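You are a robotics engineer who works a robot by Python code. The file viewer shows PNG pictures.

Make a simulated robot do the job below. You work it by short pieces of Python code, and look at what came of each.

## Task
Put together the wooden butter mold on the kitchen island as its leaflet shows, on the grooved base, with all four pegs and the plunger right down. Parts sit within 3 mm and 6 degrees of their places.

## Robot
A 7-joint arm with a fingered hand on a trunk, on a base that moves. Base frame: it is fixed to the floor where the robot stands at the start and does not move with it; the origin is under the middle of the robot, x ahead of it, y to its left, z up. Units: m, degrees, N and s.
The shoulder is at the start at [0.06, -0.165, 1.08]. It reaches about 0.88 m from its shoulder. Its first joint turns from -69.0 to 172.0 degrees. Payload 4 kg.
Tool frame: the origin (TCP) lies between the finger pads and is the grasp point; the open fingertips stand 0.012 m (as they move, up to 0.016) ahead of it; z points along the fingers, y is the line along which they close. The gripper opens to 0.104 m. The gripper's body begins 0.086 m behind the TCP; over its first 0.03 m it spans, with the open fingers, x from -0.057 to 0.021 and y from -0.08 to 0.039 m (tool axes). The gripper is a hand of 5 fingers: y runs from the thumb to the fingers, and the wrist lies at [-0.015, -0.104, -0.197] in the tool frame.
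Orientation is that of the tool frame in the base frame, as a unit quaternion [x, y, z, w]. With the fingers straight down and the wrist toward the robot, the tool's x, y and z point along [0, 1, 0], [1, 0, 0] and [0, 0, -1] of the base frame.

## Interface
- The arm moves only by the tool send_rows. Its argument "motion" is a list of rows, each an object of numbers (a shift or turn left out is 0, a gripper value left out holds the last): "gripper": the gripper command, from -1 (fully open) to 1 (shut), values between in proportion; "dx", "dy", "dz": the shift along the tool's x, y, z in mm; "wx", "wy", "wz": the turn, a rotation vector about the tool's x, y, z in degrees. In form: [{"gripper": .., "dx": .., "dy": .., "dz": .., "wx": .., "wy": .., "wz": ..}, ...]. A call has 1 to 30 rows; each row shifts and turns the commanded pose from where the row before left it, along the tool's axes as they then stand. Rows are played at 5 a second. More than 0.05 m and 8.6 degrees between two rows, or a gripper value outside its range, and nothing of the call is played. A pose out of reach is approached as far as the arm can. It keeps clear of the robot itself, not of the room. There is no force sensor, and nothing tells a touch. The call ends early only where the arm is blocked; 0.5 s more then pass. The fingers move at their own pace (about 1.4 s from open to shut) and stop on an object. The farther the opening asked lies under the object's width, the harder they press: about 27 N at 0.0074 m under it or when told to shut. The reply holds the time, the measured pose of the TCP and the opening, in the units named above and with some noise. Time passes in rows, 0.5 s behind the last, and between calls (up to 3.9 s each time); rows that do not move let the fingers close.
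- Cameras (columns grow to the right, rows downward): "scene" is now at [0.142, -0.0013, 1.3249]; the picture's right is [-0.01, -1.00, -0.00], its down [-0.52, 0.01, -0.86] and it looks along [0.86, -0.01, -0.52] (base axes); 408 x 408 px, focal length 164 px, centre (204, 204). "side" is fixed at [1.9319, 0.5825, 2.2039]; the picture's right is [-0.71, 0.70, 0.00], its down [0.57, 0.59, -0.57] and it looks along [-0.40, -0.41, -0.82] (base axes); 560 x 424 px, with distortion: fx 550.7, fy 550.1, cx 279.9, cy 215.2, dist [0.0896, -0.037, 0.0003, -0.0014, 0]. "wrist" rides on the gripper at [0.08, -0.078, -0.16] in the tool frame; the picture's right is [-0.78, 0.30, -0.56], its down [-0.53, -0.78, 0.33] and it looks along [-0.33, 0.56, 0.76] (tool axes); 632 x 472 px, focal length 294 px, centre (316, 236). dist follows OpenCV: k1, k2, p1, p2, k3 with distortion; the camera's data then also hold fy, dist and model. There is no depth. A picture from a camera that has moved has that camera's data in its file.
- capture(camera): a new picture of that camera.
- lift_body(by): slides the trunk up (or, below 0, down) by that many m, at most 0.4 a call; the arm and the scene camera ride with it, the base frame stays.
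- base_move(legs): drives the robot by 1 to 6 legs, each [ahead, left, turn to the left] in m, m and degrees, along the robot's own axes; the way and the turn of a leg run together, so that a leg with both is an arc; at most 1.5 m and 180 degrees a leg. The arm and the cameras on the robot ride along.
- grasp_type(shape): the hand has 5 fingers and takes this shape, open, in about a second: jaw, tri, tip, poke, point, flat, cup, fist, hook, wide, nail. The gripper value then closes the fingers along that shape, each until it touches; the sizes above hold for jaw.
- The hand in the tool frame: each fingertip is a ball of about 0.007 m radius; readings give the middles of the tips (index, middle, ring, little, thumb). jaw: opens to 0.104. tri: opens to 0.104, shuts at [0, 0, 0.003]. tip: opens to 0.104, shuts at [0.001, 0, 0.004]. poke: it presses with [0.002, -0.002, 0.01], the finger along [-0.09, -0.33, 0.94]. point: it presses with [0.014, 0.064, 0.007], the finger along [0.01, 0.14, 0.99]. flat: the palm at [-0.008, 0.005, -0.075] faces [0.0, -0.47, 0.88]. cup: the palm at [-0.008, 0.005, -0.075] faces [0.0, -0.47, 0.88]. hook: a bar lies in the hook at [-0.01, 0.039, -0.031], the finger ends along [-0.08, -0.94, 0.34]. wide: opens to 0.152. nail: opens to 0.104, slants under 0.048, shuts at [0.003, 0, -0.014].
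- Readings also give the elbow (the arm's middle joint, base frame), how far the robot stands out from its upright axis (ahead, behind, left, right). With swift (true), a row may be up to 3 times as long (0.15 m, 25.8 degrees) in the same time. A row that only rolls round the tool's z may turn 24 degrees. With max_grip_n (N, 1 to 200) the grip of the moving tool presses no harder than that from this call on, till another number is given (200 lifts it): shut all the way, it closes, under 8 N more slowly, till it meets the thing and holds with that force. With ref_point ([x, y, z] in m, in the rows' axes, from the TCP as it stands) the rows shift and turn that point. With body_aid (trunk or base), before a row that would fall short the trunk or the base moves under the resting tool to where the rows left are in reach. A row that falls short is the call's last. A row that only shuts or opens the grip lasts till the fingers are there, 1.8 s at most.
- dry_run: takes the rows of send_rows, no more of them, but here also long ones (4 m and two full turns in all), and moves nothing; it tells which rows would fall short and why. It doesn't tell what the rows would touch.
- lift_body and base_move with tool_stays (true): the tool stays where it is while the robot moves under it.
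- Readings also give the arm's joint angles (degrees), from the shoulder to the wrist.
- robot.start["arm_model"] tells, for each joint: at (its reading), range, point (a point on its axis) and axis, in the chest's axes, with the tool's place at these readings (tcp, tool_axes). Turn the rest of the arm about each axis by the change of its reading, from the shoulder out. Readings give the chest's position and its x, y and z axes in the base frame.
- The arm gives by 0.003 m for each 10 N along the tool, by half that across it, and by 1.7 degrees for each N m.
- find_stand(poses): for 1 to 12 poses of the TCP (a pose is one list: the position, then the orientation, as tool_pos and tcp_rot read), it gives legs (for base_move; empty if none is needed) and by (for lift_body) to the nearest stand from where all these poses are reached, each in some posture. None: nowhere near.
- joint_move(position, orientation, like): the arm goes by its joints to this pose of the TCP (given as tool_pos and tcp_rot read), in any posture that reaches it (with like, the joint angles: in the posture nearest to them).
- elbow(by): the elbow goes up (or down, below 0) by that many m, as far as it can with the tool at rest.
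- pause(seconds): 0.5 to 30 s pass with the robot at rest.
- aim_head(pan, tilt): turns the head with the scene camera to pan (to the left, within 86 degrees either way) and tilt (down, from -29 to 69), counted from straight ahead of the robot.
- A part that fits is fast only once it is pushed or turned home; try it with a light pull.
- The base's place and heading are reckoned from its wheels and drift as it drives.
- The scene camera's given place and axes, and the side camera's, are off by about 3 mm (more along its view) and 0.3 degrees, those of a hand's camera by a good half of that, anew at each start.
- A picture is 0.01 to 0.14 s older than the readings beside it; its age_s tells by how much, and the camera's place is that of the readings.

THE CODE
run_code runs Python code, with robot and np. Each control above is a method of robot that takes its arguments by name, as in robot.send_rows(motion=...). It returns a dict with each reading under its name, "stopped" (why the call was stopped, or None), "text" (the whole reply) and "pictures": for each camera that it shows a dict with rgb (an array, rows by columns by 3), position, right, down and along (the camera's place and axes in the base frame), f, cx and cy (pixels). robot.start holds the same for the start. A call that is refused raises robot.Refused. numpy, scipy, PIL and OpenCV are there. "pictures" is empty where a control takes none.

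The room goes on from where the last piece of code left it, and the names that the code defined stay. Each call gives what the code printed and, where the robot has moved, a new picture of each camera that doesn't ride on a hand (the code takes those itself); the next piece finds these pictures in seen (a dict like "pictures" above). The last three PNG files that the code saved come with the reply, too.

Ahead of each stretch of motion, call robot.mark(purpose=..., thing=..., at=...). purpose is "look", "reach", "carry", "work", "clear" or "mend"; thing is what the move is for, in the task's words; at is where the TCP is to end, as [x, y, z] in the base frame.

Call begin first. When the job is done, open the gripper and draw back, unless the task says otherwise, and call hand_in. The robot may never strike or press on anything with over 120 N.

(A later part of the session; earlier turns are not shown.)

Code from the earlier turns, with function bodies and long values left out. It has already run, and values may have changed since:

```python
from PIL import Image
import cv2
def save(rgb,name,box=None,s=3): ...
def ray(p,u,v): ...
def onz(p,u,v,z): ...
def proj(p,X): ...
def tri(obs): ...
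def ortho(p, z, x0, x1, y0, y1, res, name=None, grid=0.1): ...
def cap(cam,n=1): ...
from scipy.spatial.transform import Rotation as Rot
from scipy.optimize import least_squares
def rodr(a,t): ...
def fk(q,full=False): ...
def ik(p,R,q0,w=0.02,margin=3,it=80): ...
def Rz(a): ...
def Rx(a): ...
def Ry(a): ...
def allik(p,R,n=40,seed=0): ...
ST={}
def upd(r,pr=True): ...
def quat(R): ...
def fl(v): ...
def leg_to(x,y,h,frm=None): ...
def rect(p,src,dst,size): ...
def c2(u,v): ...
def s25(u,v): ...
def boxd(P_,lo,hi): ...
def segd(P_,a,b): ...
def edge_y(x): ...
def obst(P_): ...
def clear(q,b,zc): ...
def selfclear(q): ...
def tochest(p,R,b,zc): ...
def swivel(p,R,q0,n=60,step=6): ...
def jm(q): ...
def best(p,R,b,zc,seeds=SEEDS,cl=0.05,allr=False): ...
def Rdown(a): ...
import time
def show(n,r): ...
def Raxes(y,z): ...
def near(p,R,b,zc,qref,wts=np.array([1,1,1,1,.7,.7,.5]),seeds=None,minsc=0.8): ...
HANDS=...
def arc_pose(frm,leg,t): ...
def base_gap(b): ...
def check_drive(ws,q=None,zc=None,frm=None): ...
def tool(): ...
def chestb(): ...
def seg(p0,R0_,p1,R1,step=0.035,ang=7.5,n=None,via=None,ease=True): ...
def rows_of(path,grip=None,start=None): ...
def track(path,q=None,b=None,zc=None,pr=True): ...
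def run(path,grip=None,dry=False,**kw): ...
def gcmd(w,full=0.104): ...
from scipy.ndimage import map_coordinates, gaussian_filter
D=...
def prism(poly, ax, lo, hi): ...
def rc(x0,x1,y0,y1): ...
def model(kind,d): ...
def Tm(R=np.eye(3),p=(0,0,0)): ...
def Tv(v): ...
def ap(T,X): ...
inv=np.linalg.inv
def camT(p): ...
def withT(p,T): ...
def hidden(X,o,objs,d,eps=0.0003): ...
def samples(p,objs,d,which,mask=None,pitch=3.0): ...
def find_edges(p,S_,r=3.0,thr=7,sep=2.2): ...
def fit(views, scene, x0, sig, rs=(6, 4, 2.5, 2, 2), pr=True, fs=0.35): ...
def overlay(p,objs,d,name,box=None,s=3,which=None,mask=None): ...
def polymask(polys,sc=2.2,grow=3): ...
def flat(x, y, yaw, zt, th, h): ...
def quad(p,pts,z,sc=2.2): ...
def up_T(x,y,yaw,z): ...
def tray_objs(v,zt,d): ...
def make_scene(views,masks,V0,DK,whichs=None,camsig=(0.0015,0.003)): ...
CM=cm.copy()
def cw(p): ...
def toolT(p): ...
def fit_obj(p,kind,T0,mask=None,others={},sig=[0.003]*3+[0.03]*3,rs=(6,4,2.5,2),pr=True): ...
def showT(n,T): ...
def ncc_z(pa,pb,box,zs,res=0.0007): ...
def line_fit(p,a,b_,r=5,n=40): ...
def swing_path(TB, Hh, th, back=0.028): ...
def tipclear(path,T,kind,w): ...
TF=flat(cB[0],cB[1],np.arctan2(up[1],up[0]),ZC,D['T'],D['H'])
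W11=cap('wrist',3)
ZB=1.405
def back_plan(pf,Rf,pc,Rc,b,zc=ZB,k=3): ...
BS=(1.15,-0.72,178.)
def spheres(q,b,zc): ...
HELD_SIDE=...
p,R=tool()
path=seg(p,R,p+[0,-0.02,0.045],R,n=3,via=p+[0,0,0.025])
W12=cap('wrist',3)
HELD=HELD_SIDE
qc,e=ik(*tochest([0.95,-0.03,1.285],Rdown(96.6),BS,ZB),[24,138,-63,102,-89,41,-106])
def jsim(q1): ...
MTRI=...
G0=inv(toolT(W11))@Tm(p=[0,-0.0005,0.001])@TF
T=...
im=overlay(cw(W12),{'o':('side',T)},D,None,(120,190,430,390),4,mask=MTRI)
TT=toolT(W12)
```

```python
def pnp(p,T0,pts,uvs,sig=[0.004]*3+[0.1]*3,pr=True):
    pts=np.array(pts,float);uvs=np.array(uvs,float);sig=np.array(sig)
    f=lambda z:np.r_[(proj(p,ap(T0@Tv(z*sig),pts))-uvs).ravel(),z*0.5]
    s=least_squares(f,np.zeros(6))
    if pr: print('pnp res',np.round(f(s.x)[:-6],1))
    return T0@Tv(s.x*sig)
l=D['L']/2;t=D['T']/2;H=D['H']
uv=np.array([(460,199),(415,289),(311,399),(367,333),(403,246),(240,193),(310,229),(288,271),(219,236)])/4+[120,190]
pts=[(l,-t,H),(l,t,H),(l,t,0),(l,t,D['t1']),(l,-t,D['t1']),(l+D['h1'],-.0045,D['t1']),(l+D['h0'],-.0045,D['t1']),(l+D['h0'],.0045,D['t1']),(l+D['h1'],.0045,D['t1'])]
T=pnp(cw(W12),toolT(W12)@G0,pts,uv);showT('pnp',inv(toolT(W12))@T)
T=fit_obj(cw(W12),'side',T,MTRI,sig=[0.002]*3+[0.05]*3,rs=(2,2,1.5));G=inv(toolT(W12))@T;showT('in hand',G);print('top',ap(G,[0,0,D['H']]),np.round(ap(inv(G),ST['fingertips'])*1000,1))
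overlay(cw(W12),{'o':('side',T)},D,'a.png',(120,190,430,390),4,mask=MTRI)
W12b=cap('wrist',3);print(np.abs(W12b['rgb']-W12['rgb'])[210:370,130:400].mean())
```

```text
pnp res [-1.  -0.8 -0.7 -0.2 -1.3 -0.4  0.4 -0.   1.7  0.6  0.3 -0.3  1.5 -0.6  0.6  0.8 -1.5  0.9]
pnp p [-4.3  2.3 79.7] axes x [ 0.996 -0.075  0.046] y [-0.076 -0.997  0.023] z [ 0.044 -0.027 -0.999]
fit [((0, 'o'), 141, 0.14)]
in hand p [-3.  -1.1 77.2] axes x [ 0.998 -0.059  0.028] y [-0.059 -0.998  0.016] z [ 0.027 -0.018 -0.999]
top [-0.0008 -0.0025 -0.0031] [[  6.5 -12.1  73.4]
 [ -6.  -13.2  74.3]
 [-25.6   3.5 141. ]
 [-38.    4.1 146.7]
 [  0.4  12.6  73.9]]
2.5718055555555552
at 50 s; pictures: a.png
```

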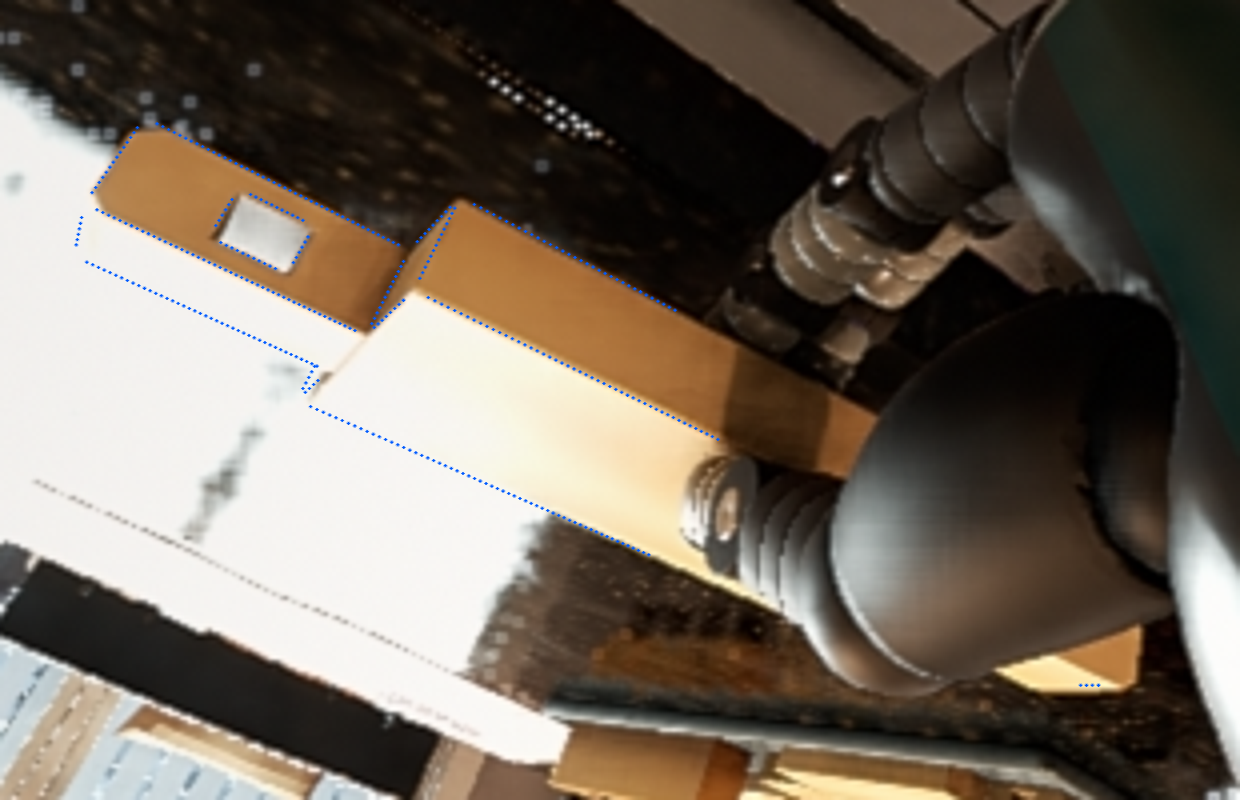

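```python
_model0=model
D['ch']=0.003
def model(kind,d):
    if kind!='side': return _model0(kind,d)
    l=d['L']/2;e=l+d['TL'];t=d['T']/2;c=d['ch'];t0,t1,H=d['t0'],d['t1'],d['H'];E=[]
    for y in(-t,t):
        E+=[([-l,y,0],[l,y,0]),([-l,y,H],[l,y,H])]
        for s in(1,-1): E+=[([s*l,y,0],[s*l,y,t0]),([s*l,y,t1],[s*l,y,H])]
    for s in(1,-1):
        E+=[([s*l,-t,z],[s*l,t,z]) for z in(0,t0,t1,H)]
        pl=[(s*l,-t),(s*(e-c),-t),(s*e,-t+c),(s*e,t-c),(s*(e-c),t),(s*l,t)]
        for z in(t0,t1): E+=[([*pl[i],z],[*pl[i+1],z]) for i in range(5)]
        E+=[([*pl[i],t0],[*pl[i],t1]) for i in(1,2,3,4)]
        E+=[x for x in prism(rc(s*(l+d['h0']),s*(l+d['h1']),-d['hw']/2,d['hw']/2),2,t0,t1) if x[0][2]==x[1][2]]
    B=[([-l,-t,0],[l,t,H]),([-e+c,-t,t0],[e-c,t,t1]),([-e,-t+c,t0],[e,t-c,t1]),([-e+c/2,-t+c/2,t0],[e-c/2,t-c/2,t1])]
    return np.array(E,float),np.array(B,float)
MTRI=polymask([[(645,590),(665,540),(720,480),(830,415),(870,398),(925,398),(1390,690),(1390,1038),(1060,1038),(912,750),(860,768),(790,790),(740,800),(690,770),(635,740),(628,700),(660,668),(720,685),(740,650),(700,625)]],grow=2)
e_=l+D['TL']
T=pnp(cw(W12),toolT(W12)@G0,pts+[(-e_+0.003,t,D['t1']),(-e_+0.003,t,D['t0']),(e_-0.003,t,D['t1'])],np.vstack([uv,np.array([(1131,689),(1060,692),(104,211)])/4+[120,190]]));showT('pnp',inv(toolT(W12))@T)
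T=fit_obj(cw(W12),'side',T,MTRI,sig=[0.002]*3+[0.05]*3,rs=(2,2,1.5));G=inv(toolT(W12))@T;showT('in hand',G);print('top',ap(G,[0,0,D['H']]),np.round(ap(inv(G),ST['fingertips'])*1000,1))
overlay(cw(W12),{'o':('side',T)},D,'a.png',(120,190,430,390),4,mask=MTRI)
T=fit_obj(cw(W11),'side',toolT(W11)@G0,MTRI,sig=[0.002]*3+[0.05]*3,rs=(3,2,2,1.5));G11=inv(toolT(W11))@T;showT('before lift',G11);print('top',ap(G11,[0,0,D['H']]))
overlay(cw(W11),{'o':('side',T)},D,'b.png',(120,190,430,390),4,mask=MTRI);
```

```text
pnp res [-0.7 -1.4 -1.6 -0.   0.4  0.8  0.5  0.7  2.7  0.8  0.1 -1.2  1.7 -1.   0.2  0.7 -2.3  0.2  1.7  0.3 -3.  -0.6  0.3  0.8]
pnp p [-5.3 -1.3 71.4] axes x [ 0.996 -0.05   0.072] y [-0.053 -0.998  0.034] z [ 0.07  -0.038 -0.997]
fit [((0, 'o'), 146, 0.17)]
in hand p [-5.  -1.7 74.3] axes x [ 0.997 -0.046  0.064] y [-0.048 -0.999  0.021] z [ 0.063 -0.024 -0.998]
top [ 0.0001 -0.0036 -0.0059] [[  6.1 -13.   70.8]
 [ -6.4 -14.2  71.1]
 [-28.6   1.9 137.2]
 [-41.2   2.4 142.4]
 [ -0.3  11.6  71.1]]
fit [((0, 'o'), 158, 0.18)]
before lift p [ 0.6 -3.5 75.3] axes x [1.    0.001 0.005] y [ 0.001 -1.     0.007] z [ 0.005 -0.007 -1.   ]
top [ 0.001  -0.0041 -0.005 ]
at 50 s; pictures: a.png, b.png
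```

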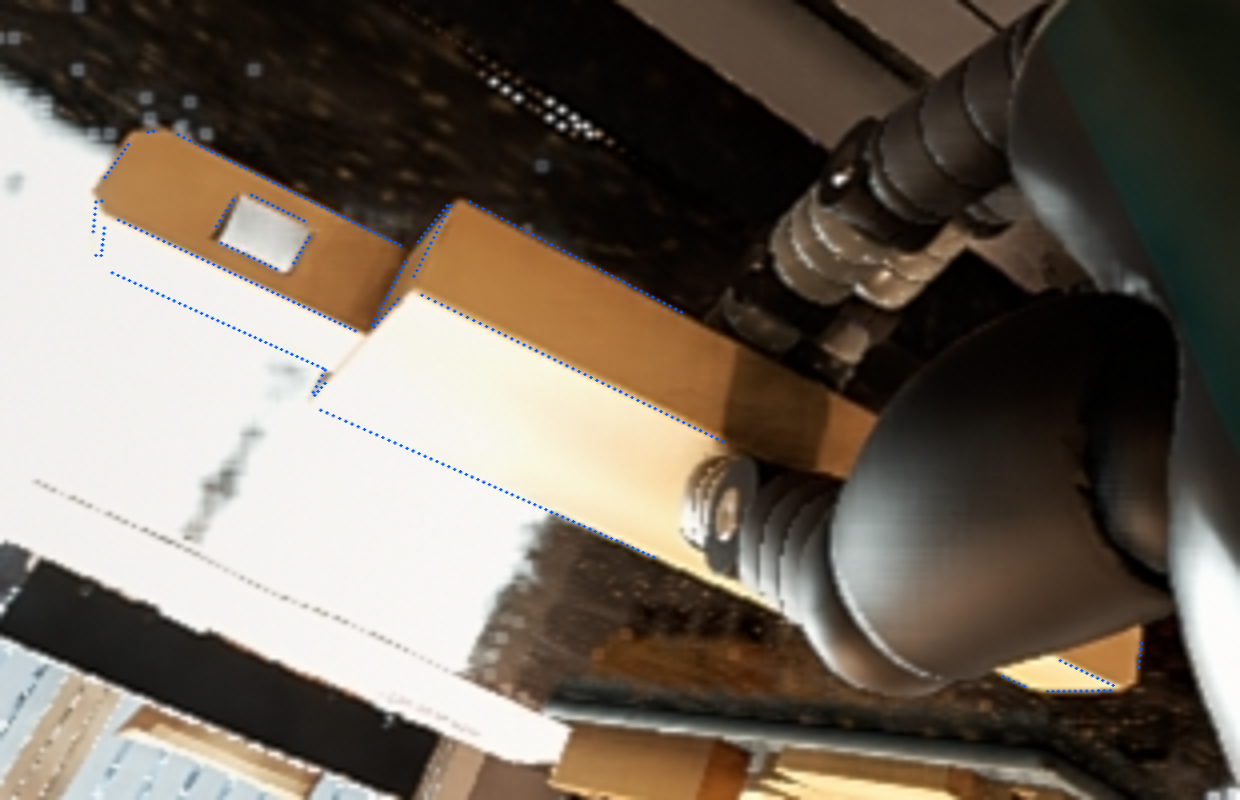

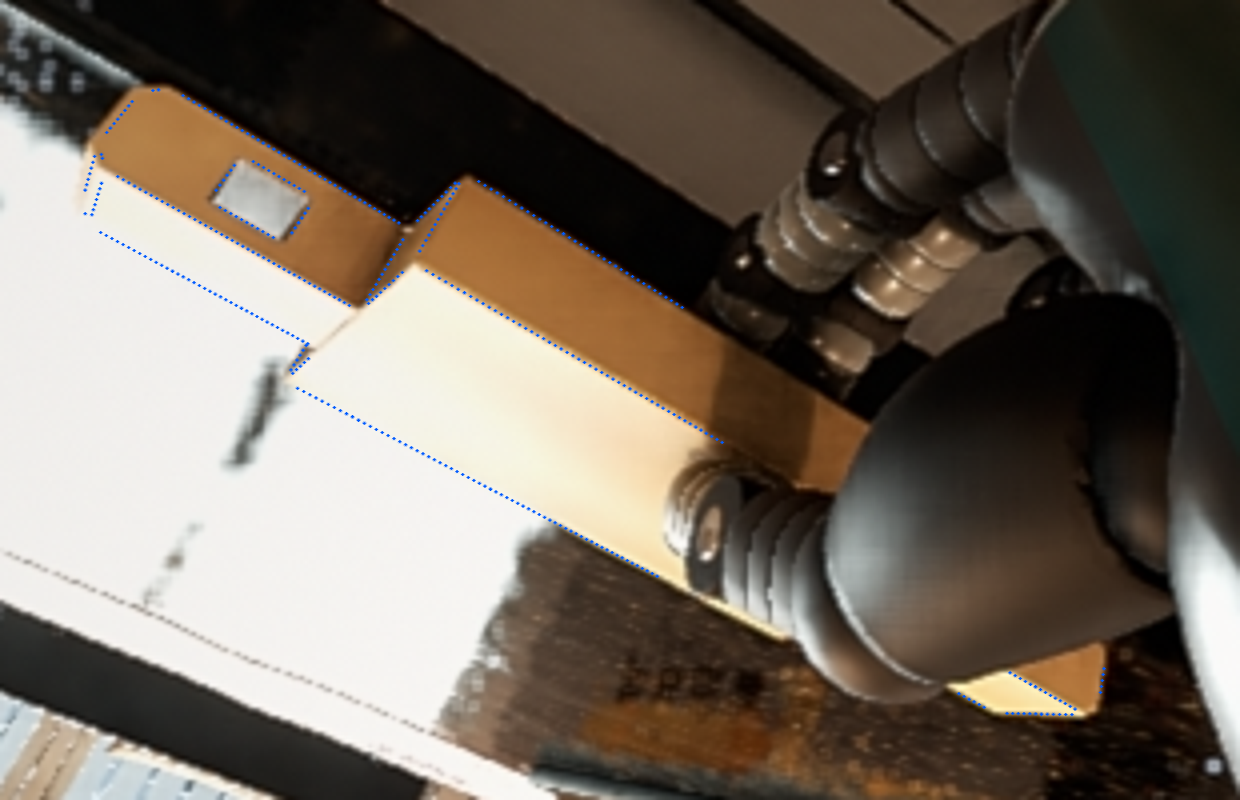

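```python
ZB=1.41
qc,e=ik(*tochest([0.95,-0.03,1.30],Rdown(96.6),BS,ZB),qc);print(qc,e)
def jmove(q):
    ax=np.array(ST['chest axes']).T;Rc=Rot.from_matrix(ax).as_matrix();p,R=fk(q)
    return upd(robot.joint_move(position=fl(Rc@p+ST['chest position']),orientation=quat(Rc@R),like=fl(q)))
jmove(qc);print(ST['fingertips'])
W13=cap('wrist',3)
T=fit_obj(cw(W13),'side',toolT(W13)@G,MTRI,sig=[0.002]*3+[0.05]*3,rs=(4,3,2,1.5));G13=inv(toolT(W13))@T;showT('in hand',G13);print('top',ap(G13,[0,0,D['H']]))
overlay(cw(W13),{'o':('side',T)},D,'a.png',(120,190,430,390),4,mask=MTRI)
legs=check_drive([(1.36,-1.16,135),(1.12,-1.14,172),BS],q=qc,zc=ZB)
```

```text
[  24.3061  138.6762  -61.8628  102.0159  -87.6837   41.9168 -107.941 ] 7.723196008945064e-07
t 54.3 stop None pos [2.156, -0.4741, 1.2145] rot [0.584, 0.811, -0.001, -0.004] w 0.0067 q [24.7, 138.8, -62.3, 102.2, -87.6, 41.7, -107.8] base [1.5165, -0.8182, 100.2] chest [1.5243, -0.8164, 1.329]
[[0.0054, 0.0099, 0.0042], [-0.0121, 0.0081, 0.0031], [-0.0247, -0.0046, -0.0645], [-0.0371, -0.0049, -0.0696], [0.0022, -0.0152, 0.0027]]
fit [((0, 'o'), 71, 0.41)]
in hand p [-5.  -1.8 80.2] axes x [ 0.994 -0.026  0.104] y [-0.024 -0.999 -0.025] z [ 0.104  0.022 -0.994]
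top [0.0034 0.     0.0003]
leg [-0.234  0.302 34.8  ] min clear 0.219 ('up', 26) at 20 base gap 0.08 ymin -1.16
leg [ 0.228  0.091 37.   ] min clear 0.044 ('arch', 21) at 12 base gap 0.375 ymin -1.16
leg [ 0.007 -0.421  6.   ] min clear 0.04 ('leaf', 22) at 10 base gap 0.033 ymin -1.14
at 54 s; pictures: scene, side, a.png
```

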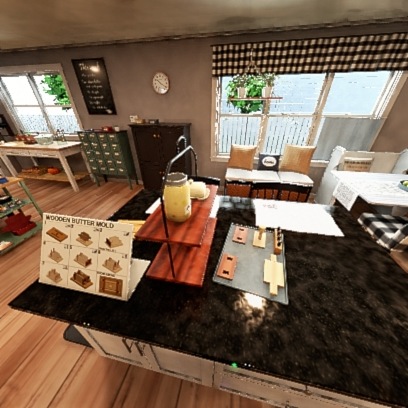

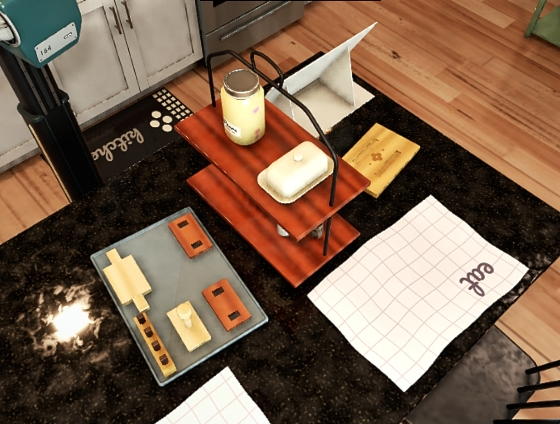

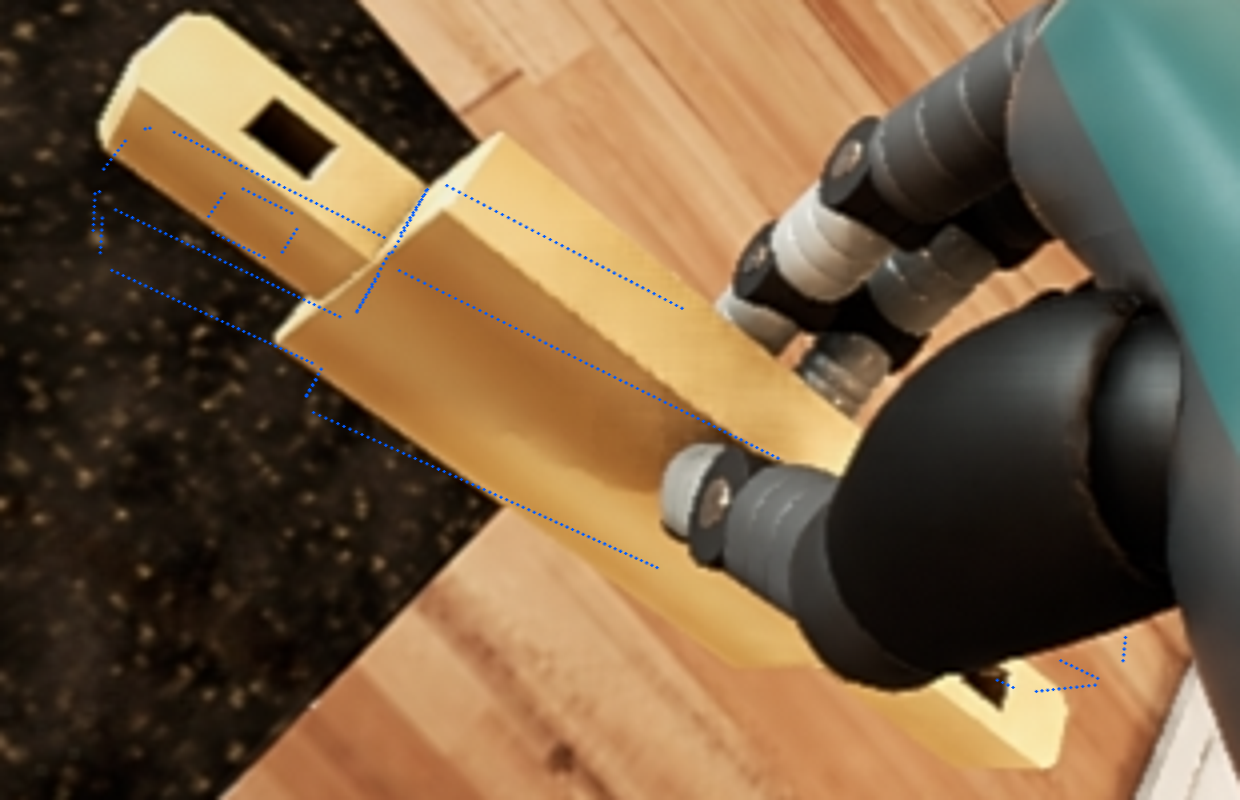

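```python
pts13=[(l,-t,H),(l,t,H),(l,t,0),(l,t,D['t1']),(l+D['h1'],-.0045,D['t1']),(l+D['h0'],-.0045,D['t1']),(l+D['h0'],.0045,D['t1']),(l+D['h1'],.0045,D['t1']),(e_-0.003,t,D['t1']),(e_-0.003,t,D['t0']),(-e_+0.003,t,D['t1']),(-l,t,0)]
uv13=np.array([(500,132),(443,210),(277,344),(371,259),(276,97),(337,146),(309,180),(245,130),(139,89),(108,149),(1046,769),(737,666)])/4+[120,190]
T=pnp(cw(W13),toolT(W13)@G,pts13,uv13);showT('pnp',inv(toolT(W13))@T)
T=fit_obj(cw(W13),'side',T,MTRI,sig=[0.002]*3+[0.05]*3,rs=(2,2,1.5));G13=inv(toolT(W13))@T;showT('in hand',G13);print('top',ap(G13,[0,0,D['H']]),np.round(ap(inv(G13),ST['fingertips'])*1000,1))
overlay(cw(W13),{'o':('side',T)},D,'a.png',(120,190,430,390),4,mask=MTRI);
```

```text
pnp res [ 0.1 -0.4 -0.5 -0.4 -0.6 -1.   0.6  0.7  0.1 -0.9  1.4 -0.2 -0.4  1.3 -1.6  0.7  0.8 -0.3  0.2  0.5 -0.3 -0.3  0.5  0.5]
pnp p [ 5.9 -5.5 74.6] axes x [ 0.992  0.112 -0.051] y [ 0.111 -0.993 -0.029] z [-0.054  0.023 -0.998]
fit [((0, 'o'), 238, 0.12)]
in hand p [ 7.  -6.5 73.2] axes x [ 0.992  0.108 -0.067] y [ 0.106 -0.994 -0.033] z [-0.07   0.025 -0.997]
top [ 0.0015 -0.0044 -0.007 ] [[  4.7 -14.2  69.3]
 [-12.8 -14.2  71.6]
 [-22.1  -0.7 139.5]
 [-34.1  -1.5 145.5]
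 [ -1.1  10.5  70.4]]
at 54 s; pictures: a.png
```

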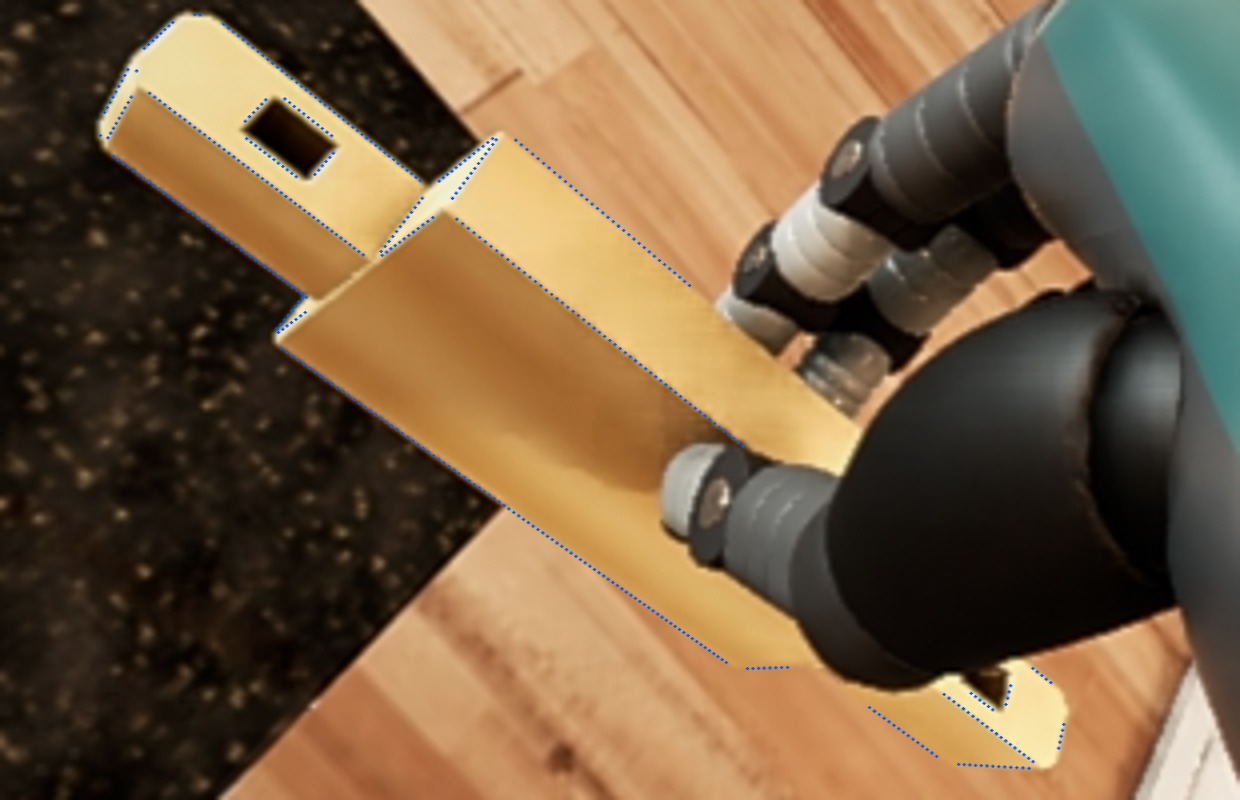

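```python
upd(robot.lift_body(by=0.081))
legs=check_drive([(1.36,-1.17,135),(1.11,-1.15,172),(1.15,-0.725,178)],frm=chestb()[0])
upd(robot.base_move(legs=legs));print(ST['fingertips'])
W14=cap('wrist',4)
save(W14['rgb'],'a.png',None,2.2)
```

```text
t 55.8 stop None pos [2.1561, -0.4749, 1.2947] rot [0.584, 0.811, -0.002, -0.004] w 0.0051 q [24.6, 138.8, -62.4, 102.2, -87.6, 41.6, -107.8] base [1.5165, -0.8182, 100.2] chest [1.5244, -0.8152, 1.4093]
leg [-0.242  0.315 34.735] min clear 0.227 ('up', 26) at 20 base gap 0.076 ymin -1.17
leg [ 0.237  0.095 37.   ] min clear 0.054 ('arch', 21) at 12 base gap 0.385 ymin -1.17
leg [-0.003 -0.427  6.   ] min clear 0.038 ('leaf', 22) at 10 base gap 0.038 ymin -1.15
t 63.9 stop None pos [0.9349, -0.031, 1.2965] rot [-0.062, 0.998, -0.003, -0.002] w 0.0053 q [24.9, 139.0, -62.4, 102.3, -87.5, 41.6, -108.4] base [1.1348, -0.7273, 178.2] chest [1.1376, -0.7203, 1.4097]
[[0.0093, 0.009, 0.0037], [-0.0071, 0.01, 0.0026], [-0.0247, -0.0046, -0.0645], [-0.0371, -0.0049, -0.0696], [0.0005, -0.0149, 0.0024]]
at 64 s; pictures: scene, side, a.png
```

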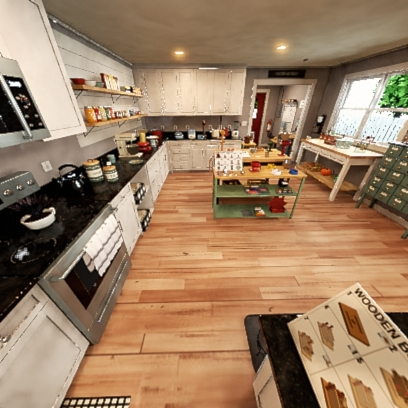

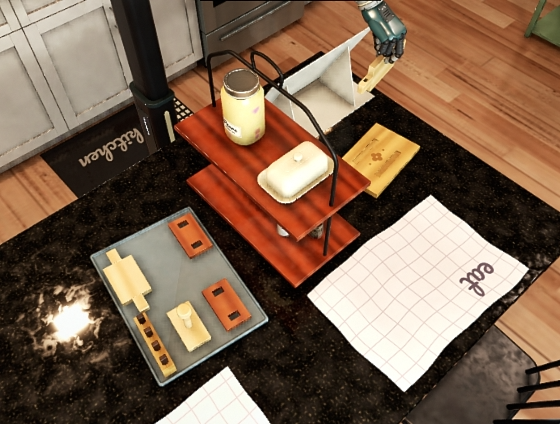

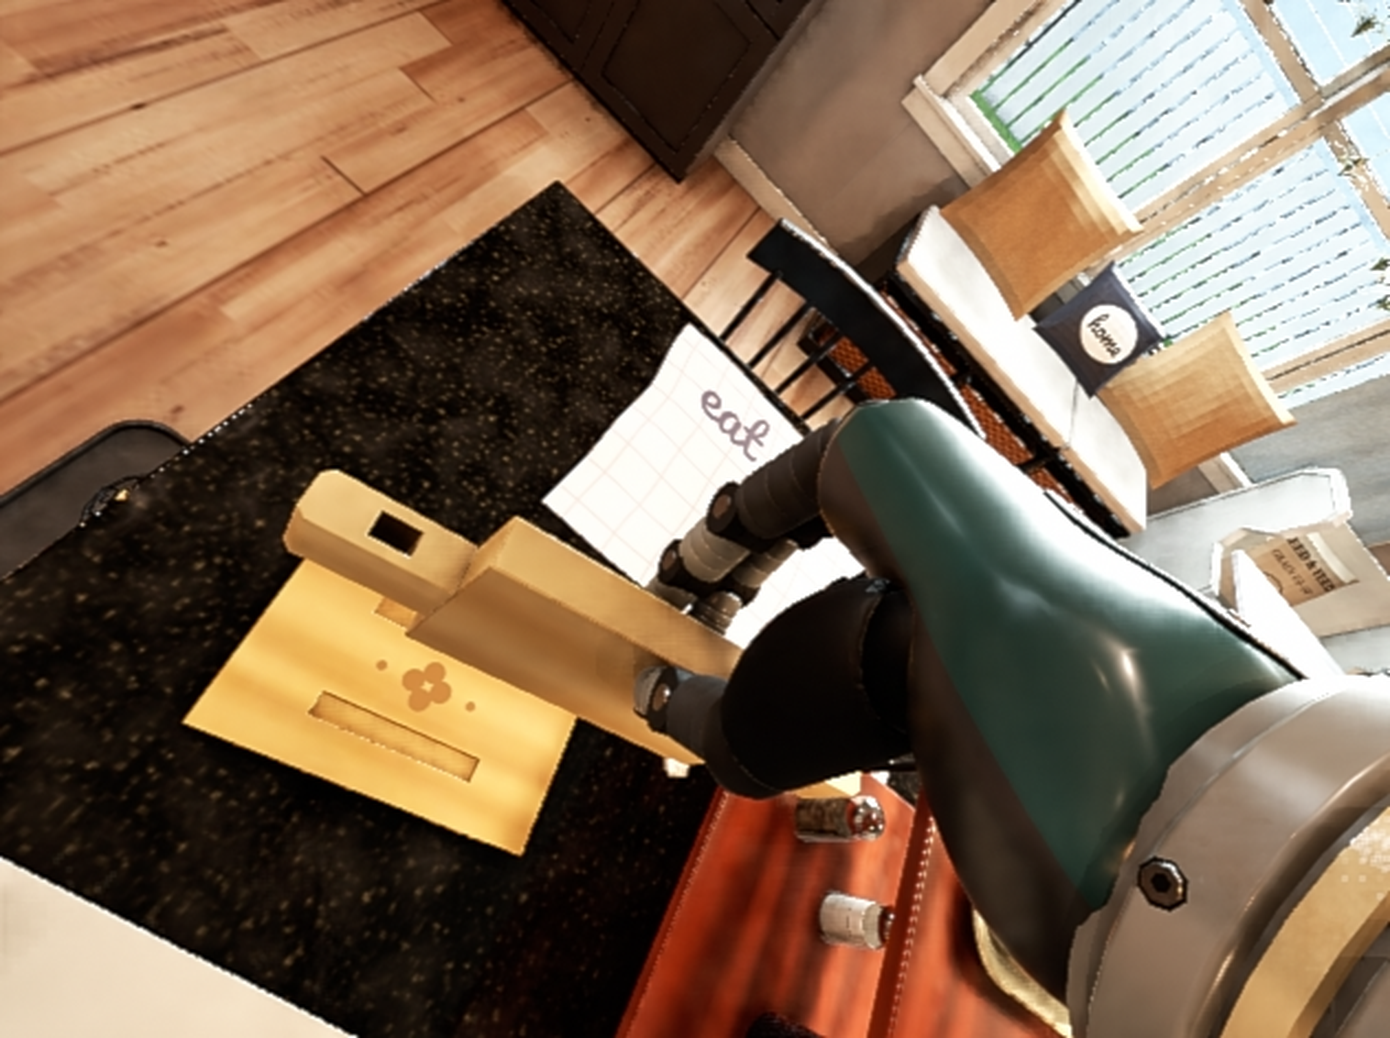

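```python
from scipy.optimize import minimize
def gradimg(p,s):
    im=p['rgb'].astype(float)
    return gaussian_filter(im,(s,s,0),order=(0,1,0))*s*2.5,gaussian_filter(im,(s,s,0),order=(1,0,0))*s*2.5
def search(p,kind,T0,pivot,sig,mask=None,others={},n=3000,seed=0,keep=6):
    o=dict(others);o['o']=(kind,T0);S_=samples(p,o,D,['o'],mask,pitch=4)
    E=model(kind,D)[0];ei=np.array([s[1] for s in S_]);t=np.array([s[2] for s in S_])
    dv=E[ei,1]-E[ei,0];X=E[ei,0]+dv*t[:,None];X2=X+dv/np.linalg.norm(dv,axis=1)[:,None]*0.001
    Gs={s:gradimg(p,s) for s in(2.5,1.0)};sig=np.array(sig);Pv=Tm(p=pivot);Pi=inv(Pv);h,w=p['rgb'].shape[:2]
    def TT(z): return T0@Pv@Tv(z*sig)@Pi
    def score(z,s):
        T=TT(z);u=proj(p,ap(T,X));tg=proj(p,ap(T,X2))-u;tg/=np.linalg.norm(tg,axis=1)[:,None]
        c=np.clip(u[:,0].astype(int),0,w-1);r=np.clip(u[:,1].astype(int),0,h-1);gx,gy=Gs[s][0][r,c],Gs[s][1][r,c]
        gn=np.linalg.norm(-gx*tg[:,1:]+gy*tg[:,:1],axis=1);gt=np.linalg.norm(gx*tg[:,:1]+gy*tg[:,1:],axis=1)
        v=np.clip(gn-gt,0,None);v=v/(v+25)
        if mask is not None: v=np.where(mask[r,c],0.2,v)
        return v.mean()-0.002*(z@z)
    rng=np.random.default_rng(seed);Z=rng.normal(size=(n,6));Z[0]=0
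    for s,k,spread,m in[(2.5,40,0.35,30),(2.5,20,0.2,40),(1.0,12,0.1,60),(1.0,keep,0.05,60)]:
        sc=np.array([score(z,s) for z in Z]);Z=Z[np.argsort(-sc)[:k]];Z=np.vstack([Z]+[Z+rng.normal(size=Z.shape)*spread for _ in range(m)])
    sc=np.array([score(z,1.0) for z in Z]);print('search',round(sc.max(),3));return TT(Z[sc.argmax()])
def held(W_,kind,G,mask,pivot,sig=[0.002,0.0015,0.002,0.03,0.06,0.07],others={}):
    T=search(cw(W_),kind,toolT(W_)@G,pivot,sig,mask,others)
    T=fit_obj(cw(W_),kind,T,mask,others,sig=[0.002]*3+[0.04]*3,rs=(2.5,2,1.5));G=inv(toolT(W_))@T
    print('held pivot',np.round(ap(G,pivot)*1000,1),'axes x',np.round(G[:3,0],3),'z',np.round(G[:3,2],3));return G,T
GN=Tm(np.diag([1,-1,-1.]),[0.001,-0.004,0.0735])
t0=time.time();G14,T14=held(W14,'side',GN,MTRI,[0,0,0.07]);print(time.time()-t0)
ZBT=0.932
c=np.array([onz(cw(W14),u/2.2,v/2.2,ZBT) for u,v in[(183,721),(520,854),(324,691),(478,759),(467,780),(309,714),(428,686)]]);print(c)
print(np.linalg.norm(c[1]-c[0]),np.degrees(np.arctan2(*(c[1]-c[0])[[1,0]])))
TBase=Tm(Rz(np.degrees(np.arctan2(*(c[1]-c[0])[[1,0]]))),c[6])
D.update(GS=0.0803,BL=0.24,BW=0.16,GW=0.018,GL=0.123)
overlay(cw(W14),{'o':('side',T14),'b':('base',TBase)},D,'a.png',(70,200,410,400),4,mask=MTRI);
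```

```text
search 0.743
fit [((0, 'o'), 209, 0.23)]
held pivot [ 2.3 -4.5  2.8] axes x [ 0.998 -0.053 -0.04 ] z [-0.039  0.032 -0.999]
1.8365623950958252
[[ 0.8131 -0.0955  0.932 ]
 [ 1.0503 -0.0622  0.932 ]
 [ 0.8661 -0.0396  0.932 ]
 [ 0.9842 -0.0232  0.932 ]
 [ 0.9858 -0.0391  0.932 ]
 [ 0.8684 -0.0563  0.932 ]
 [ 0.9216  0.0004  0.932 ]]
0.23958694726530985 7.989585722227914
at 64 s; pictures: a.png
```

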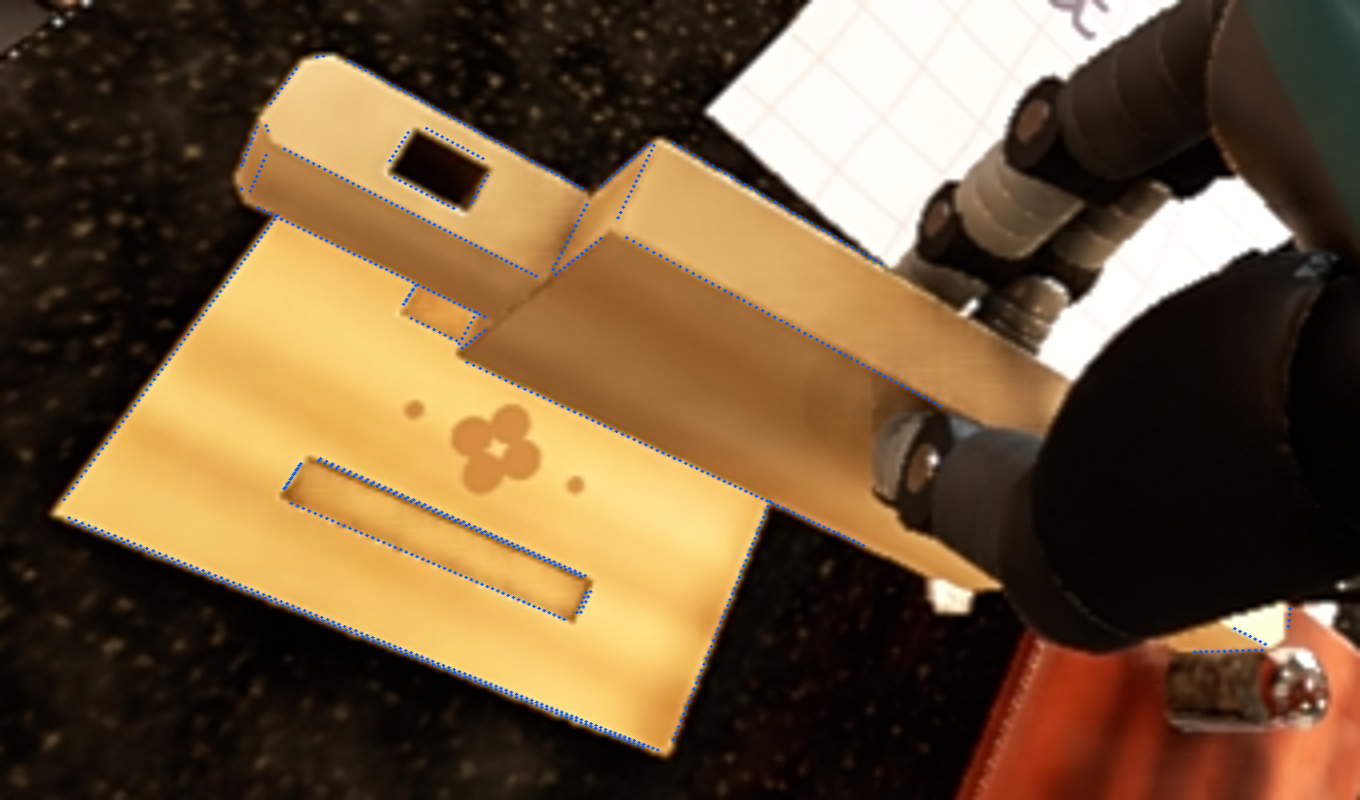

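```python
OFF=np.array([0.03,0.0,0.0])
def clear(q,b,zc):
    L=spheres(q,b,zc);d=obst(L[:,:3]+OFF);k=min(d,key=lambda k:(d[k]-L[:,3]).min())
    return (d[k]-L[:,3]).min(),k,int((d[k]-L[:,3]).argmin())
p,R=tool();Rg=Rdown(98.0)
g=ap(TBase,[0,D['GS']/2,0.028])-Rg@GN[:3,3]
path=seg(p,R,g,Rg,step=0.04);track(path)
run(path)
r=upd(robot.send_rows(motion=[{'gripper':1},{}],max_grip_n=12));print(ST['fingertips'])
W15=cap('wrist',4)
G15,T15=held(W15,'side',GN,MTRI,[0,0,0.07])
overlay(cw(W15),{'o':('side',T15),'b':('base',TBase)},D,'a.png',(0,120,440,472),3,mask=MTRI);
```

```text
track n 8 err 0.0 clear 0.038 ('counter', 22) at 7 jm 11 qend [  17.  102.  -73.   76. -118.   26.  -85.]
t 66.0 stop None pos [0.9176, 0.0451, 1.0346] rot [-0.07, 0.998, -0.001, 0.001] w 0.0053 q [16.6, 102.6, -73.0, 76.5, -117.9, 26.1, -84.7] base [1.1348, -0.7272, 178.2] chest [1.1369, -0.7167, 1.4095]
  err mm [1.2 0.8 1.1] deg [-0.11 -0.12  0.02] elbow [1.1005, -0.2234, 1.4645]
t 66.9 stop None pos [0.9173, 0.0455, 1.0335] rot [-0.07, 0.998, 0.0, 0.001] w 0.0065 q [16.6, 102.4, -73.1, 76.4, -118.1, 26.1, -84.5] base [1.1348, -0.7272, 178.2] chest [1.137, -0.717, 1.4095]
[[0.0085, 0.0076, 0.005], [-0.0091, 0.0091, 0.0034], [-0.0247, -0.0046, -0.0645], [-0.0371, -0.0049, -0.0696], [0.0003, -0.0174, 0.0031]]
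search 0.649
fit [((0, 'o'), 203, 0.16)]
held pivot [ 2.4 -5.3  3.8] axes x [ 0.998 -0.047 -0.032] z [-0.032  0.011 -0.999]
at 67 s; pictures: scene, side, a.png
```

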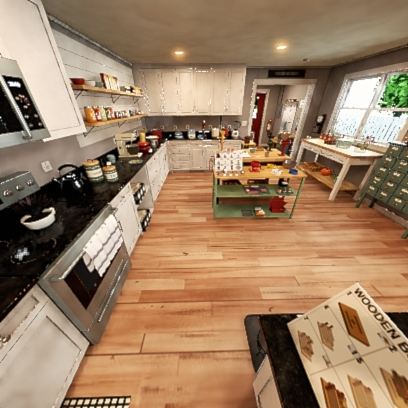

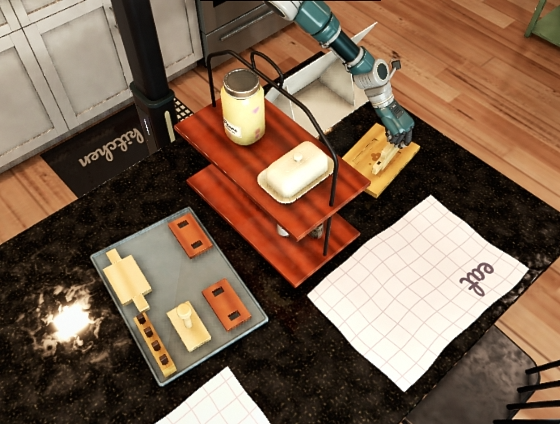

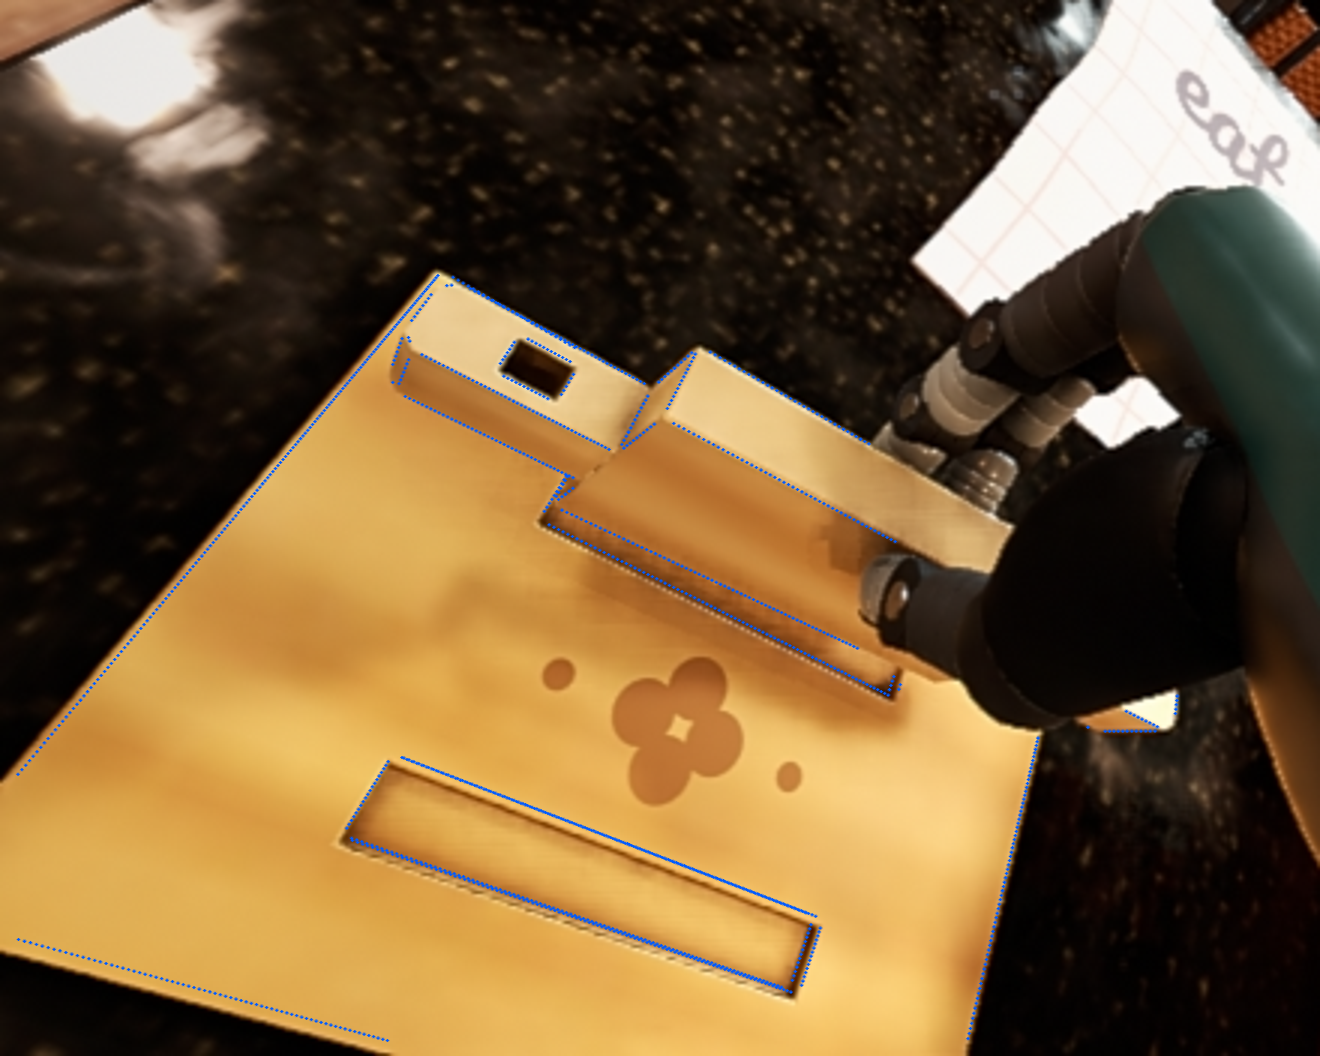

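```python
def stretch(rgb,box,s,name,lo=None,hi=None):
    a=rgb[box[1]:box[3],box[0]:box[2]];lo=np.percentile(a,1,axis=(0,1)) if lo is None else lo;hi=np.percentile(a,99.5,axis=(0,1)) if hi is None else hi
    save(np.clip((a-lo)/(hi-lo),0,1)*255,name,None,s)
stretch(W15['rgb'],(100,360,290,465),7,'a.png')
stretch(W15['rgb'],(160,250,330,365),7,'b.png')
def fit_base(views,helds,masks,T0,DKb=(),others=lambda T:{},sigp=[0.003,0.003,0.003,0.002,0.002,0.02],rs=(5,3,2,2),which=['b']):
    x0=np.r_[np.zeros(6),[D[k] for k in DKb],np.zeros(6*len(views))];n=6+len(DKb)
    sig=np.r_[sigp,np.full(len(DKb),0.003),np.tile([0.0003]*3+[0.0008]*3,len(views))]
    def scene(x,i):
        d=dict(D);d.update(zip(DKb,x[6:n]));p=withT(views[i],camT(views[i])@Tv(CM)@Tv(x[n+6*i:n+6*i+6]));T=T0@Tv(x[:6])
        o={'b':('base',T)};o.update(others(T));o.update(helds[i]);return p,o,d,which,masks[i]
    x=fit(views,scene,x0,sig,rs=rs);return T0@Tv(x[:6]),dict(zip(DKb,x[6:n]))
Tb,db=fit_base([W14,W15],[{'o':('side',T14)},{'o':('side',T15)}],[MTRI,MTRI],TBase,['BL','BW','GS','GW','GL','BT'],rs=(6,4,3,2,2))
showT('base',Tb);print(db,fit.sd[:6])
d=dict(D);d.update(db)
overlay(cw(W15),{'o':('side',T15),'b':('base',Tb)},d,'c.png',(60,200,380,472),4,mask=MTRI);
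```

```text
fit [((0, 'b'), 94, 0.08), ((1, 'b'), 318, 0.04)]
base p [921.1  -1.3 934.3] axes x [ 0.99   0.138 -0.001] y [-0.138  0.99   0.001] z [ 0.001 -0.001  1.   ]
{'BL': np.float64(0.24016196024237116), 'BW': np.float64(0.16017970501518494), 'GS': np.float64(0.0790341009961494), 'GW': np.float64(0.016629243312495046), 'GL': np.float64(0.12129529439080297), 'BT': np.float64(0.018)} [0.0004 0.0004 0.001  0.0023 0.0022 0.001 ]
at 67 s; pictures: a.png, b.png, c.png
```

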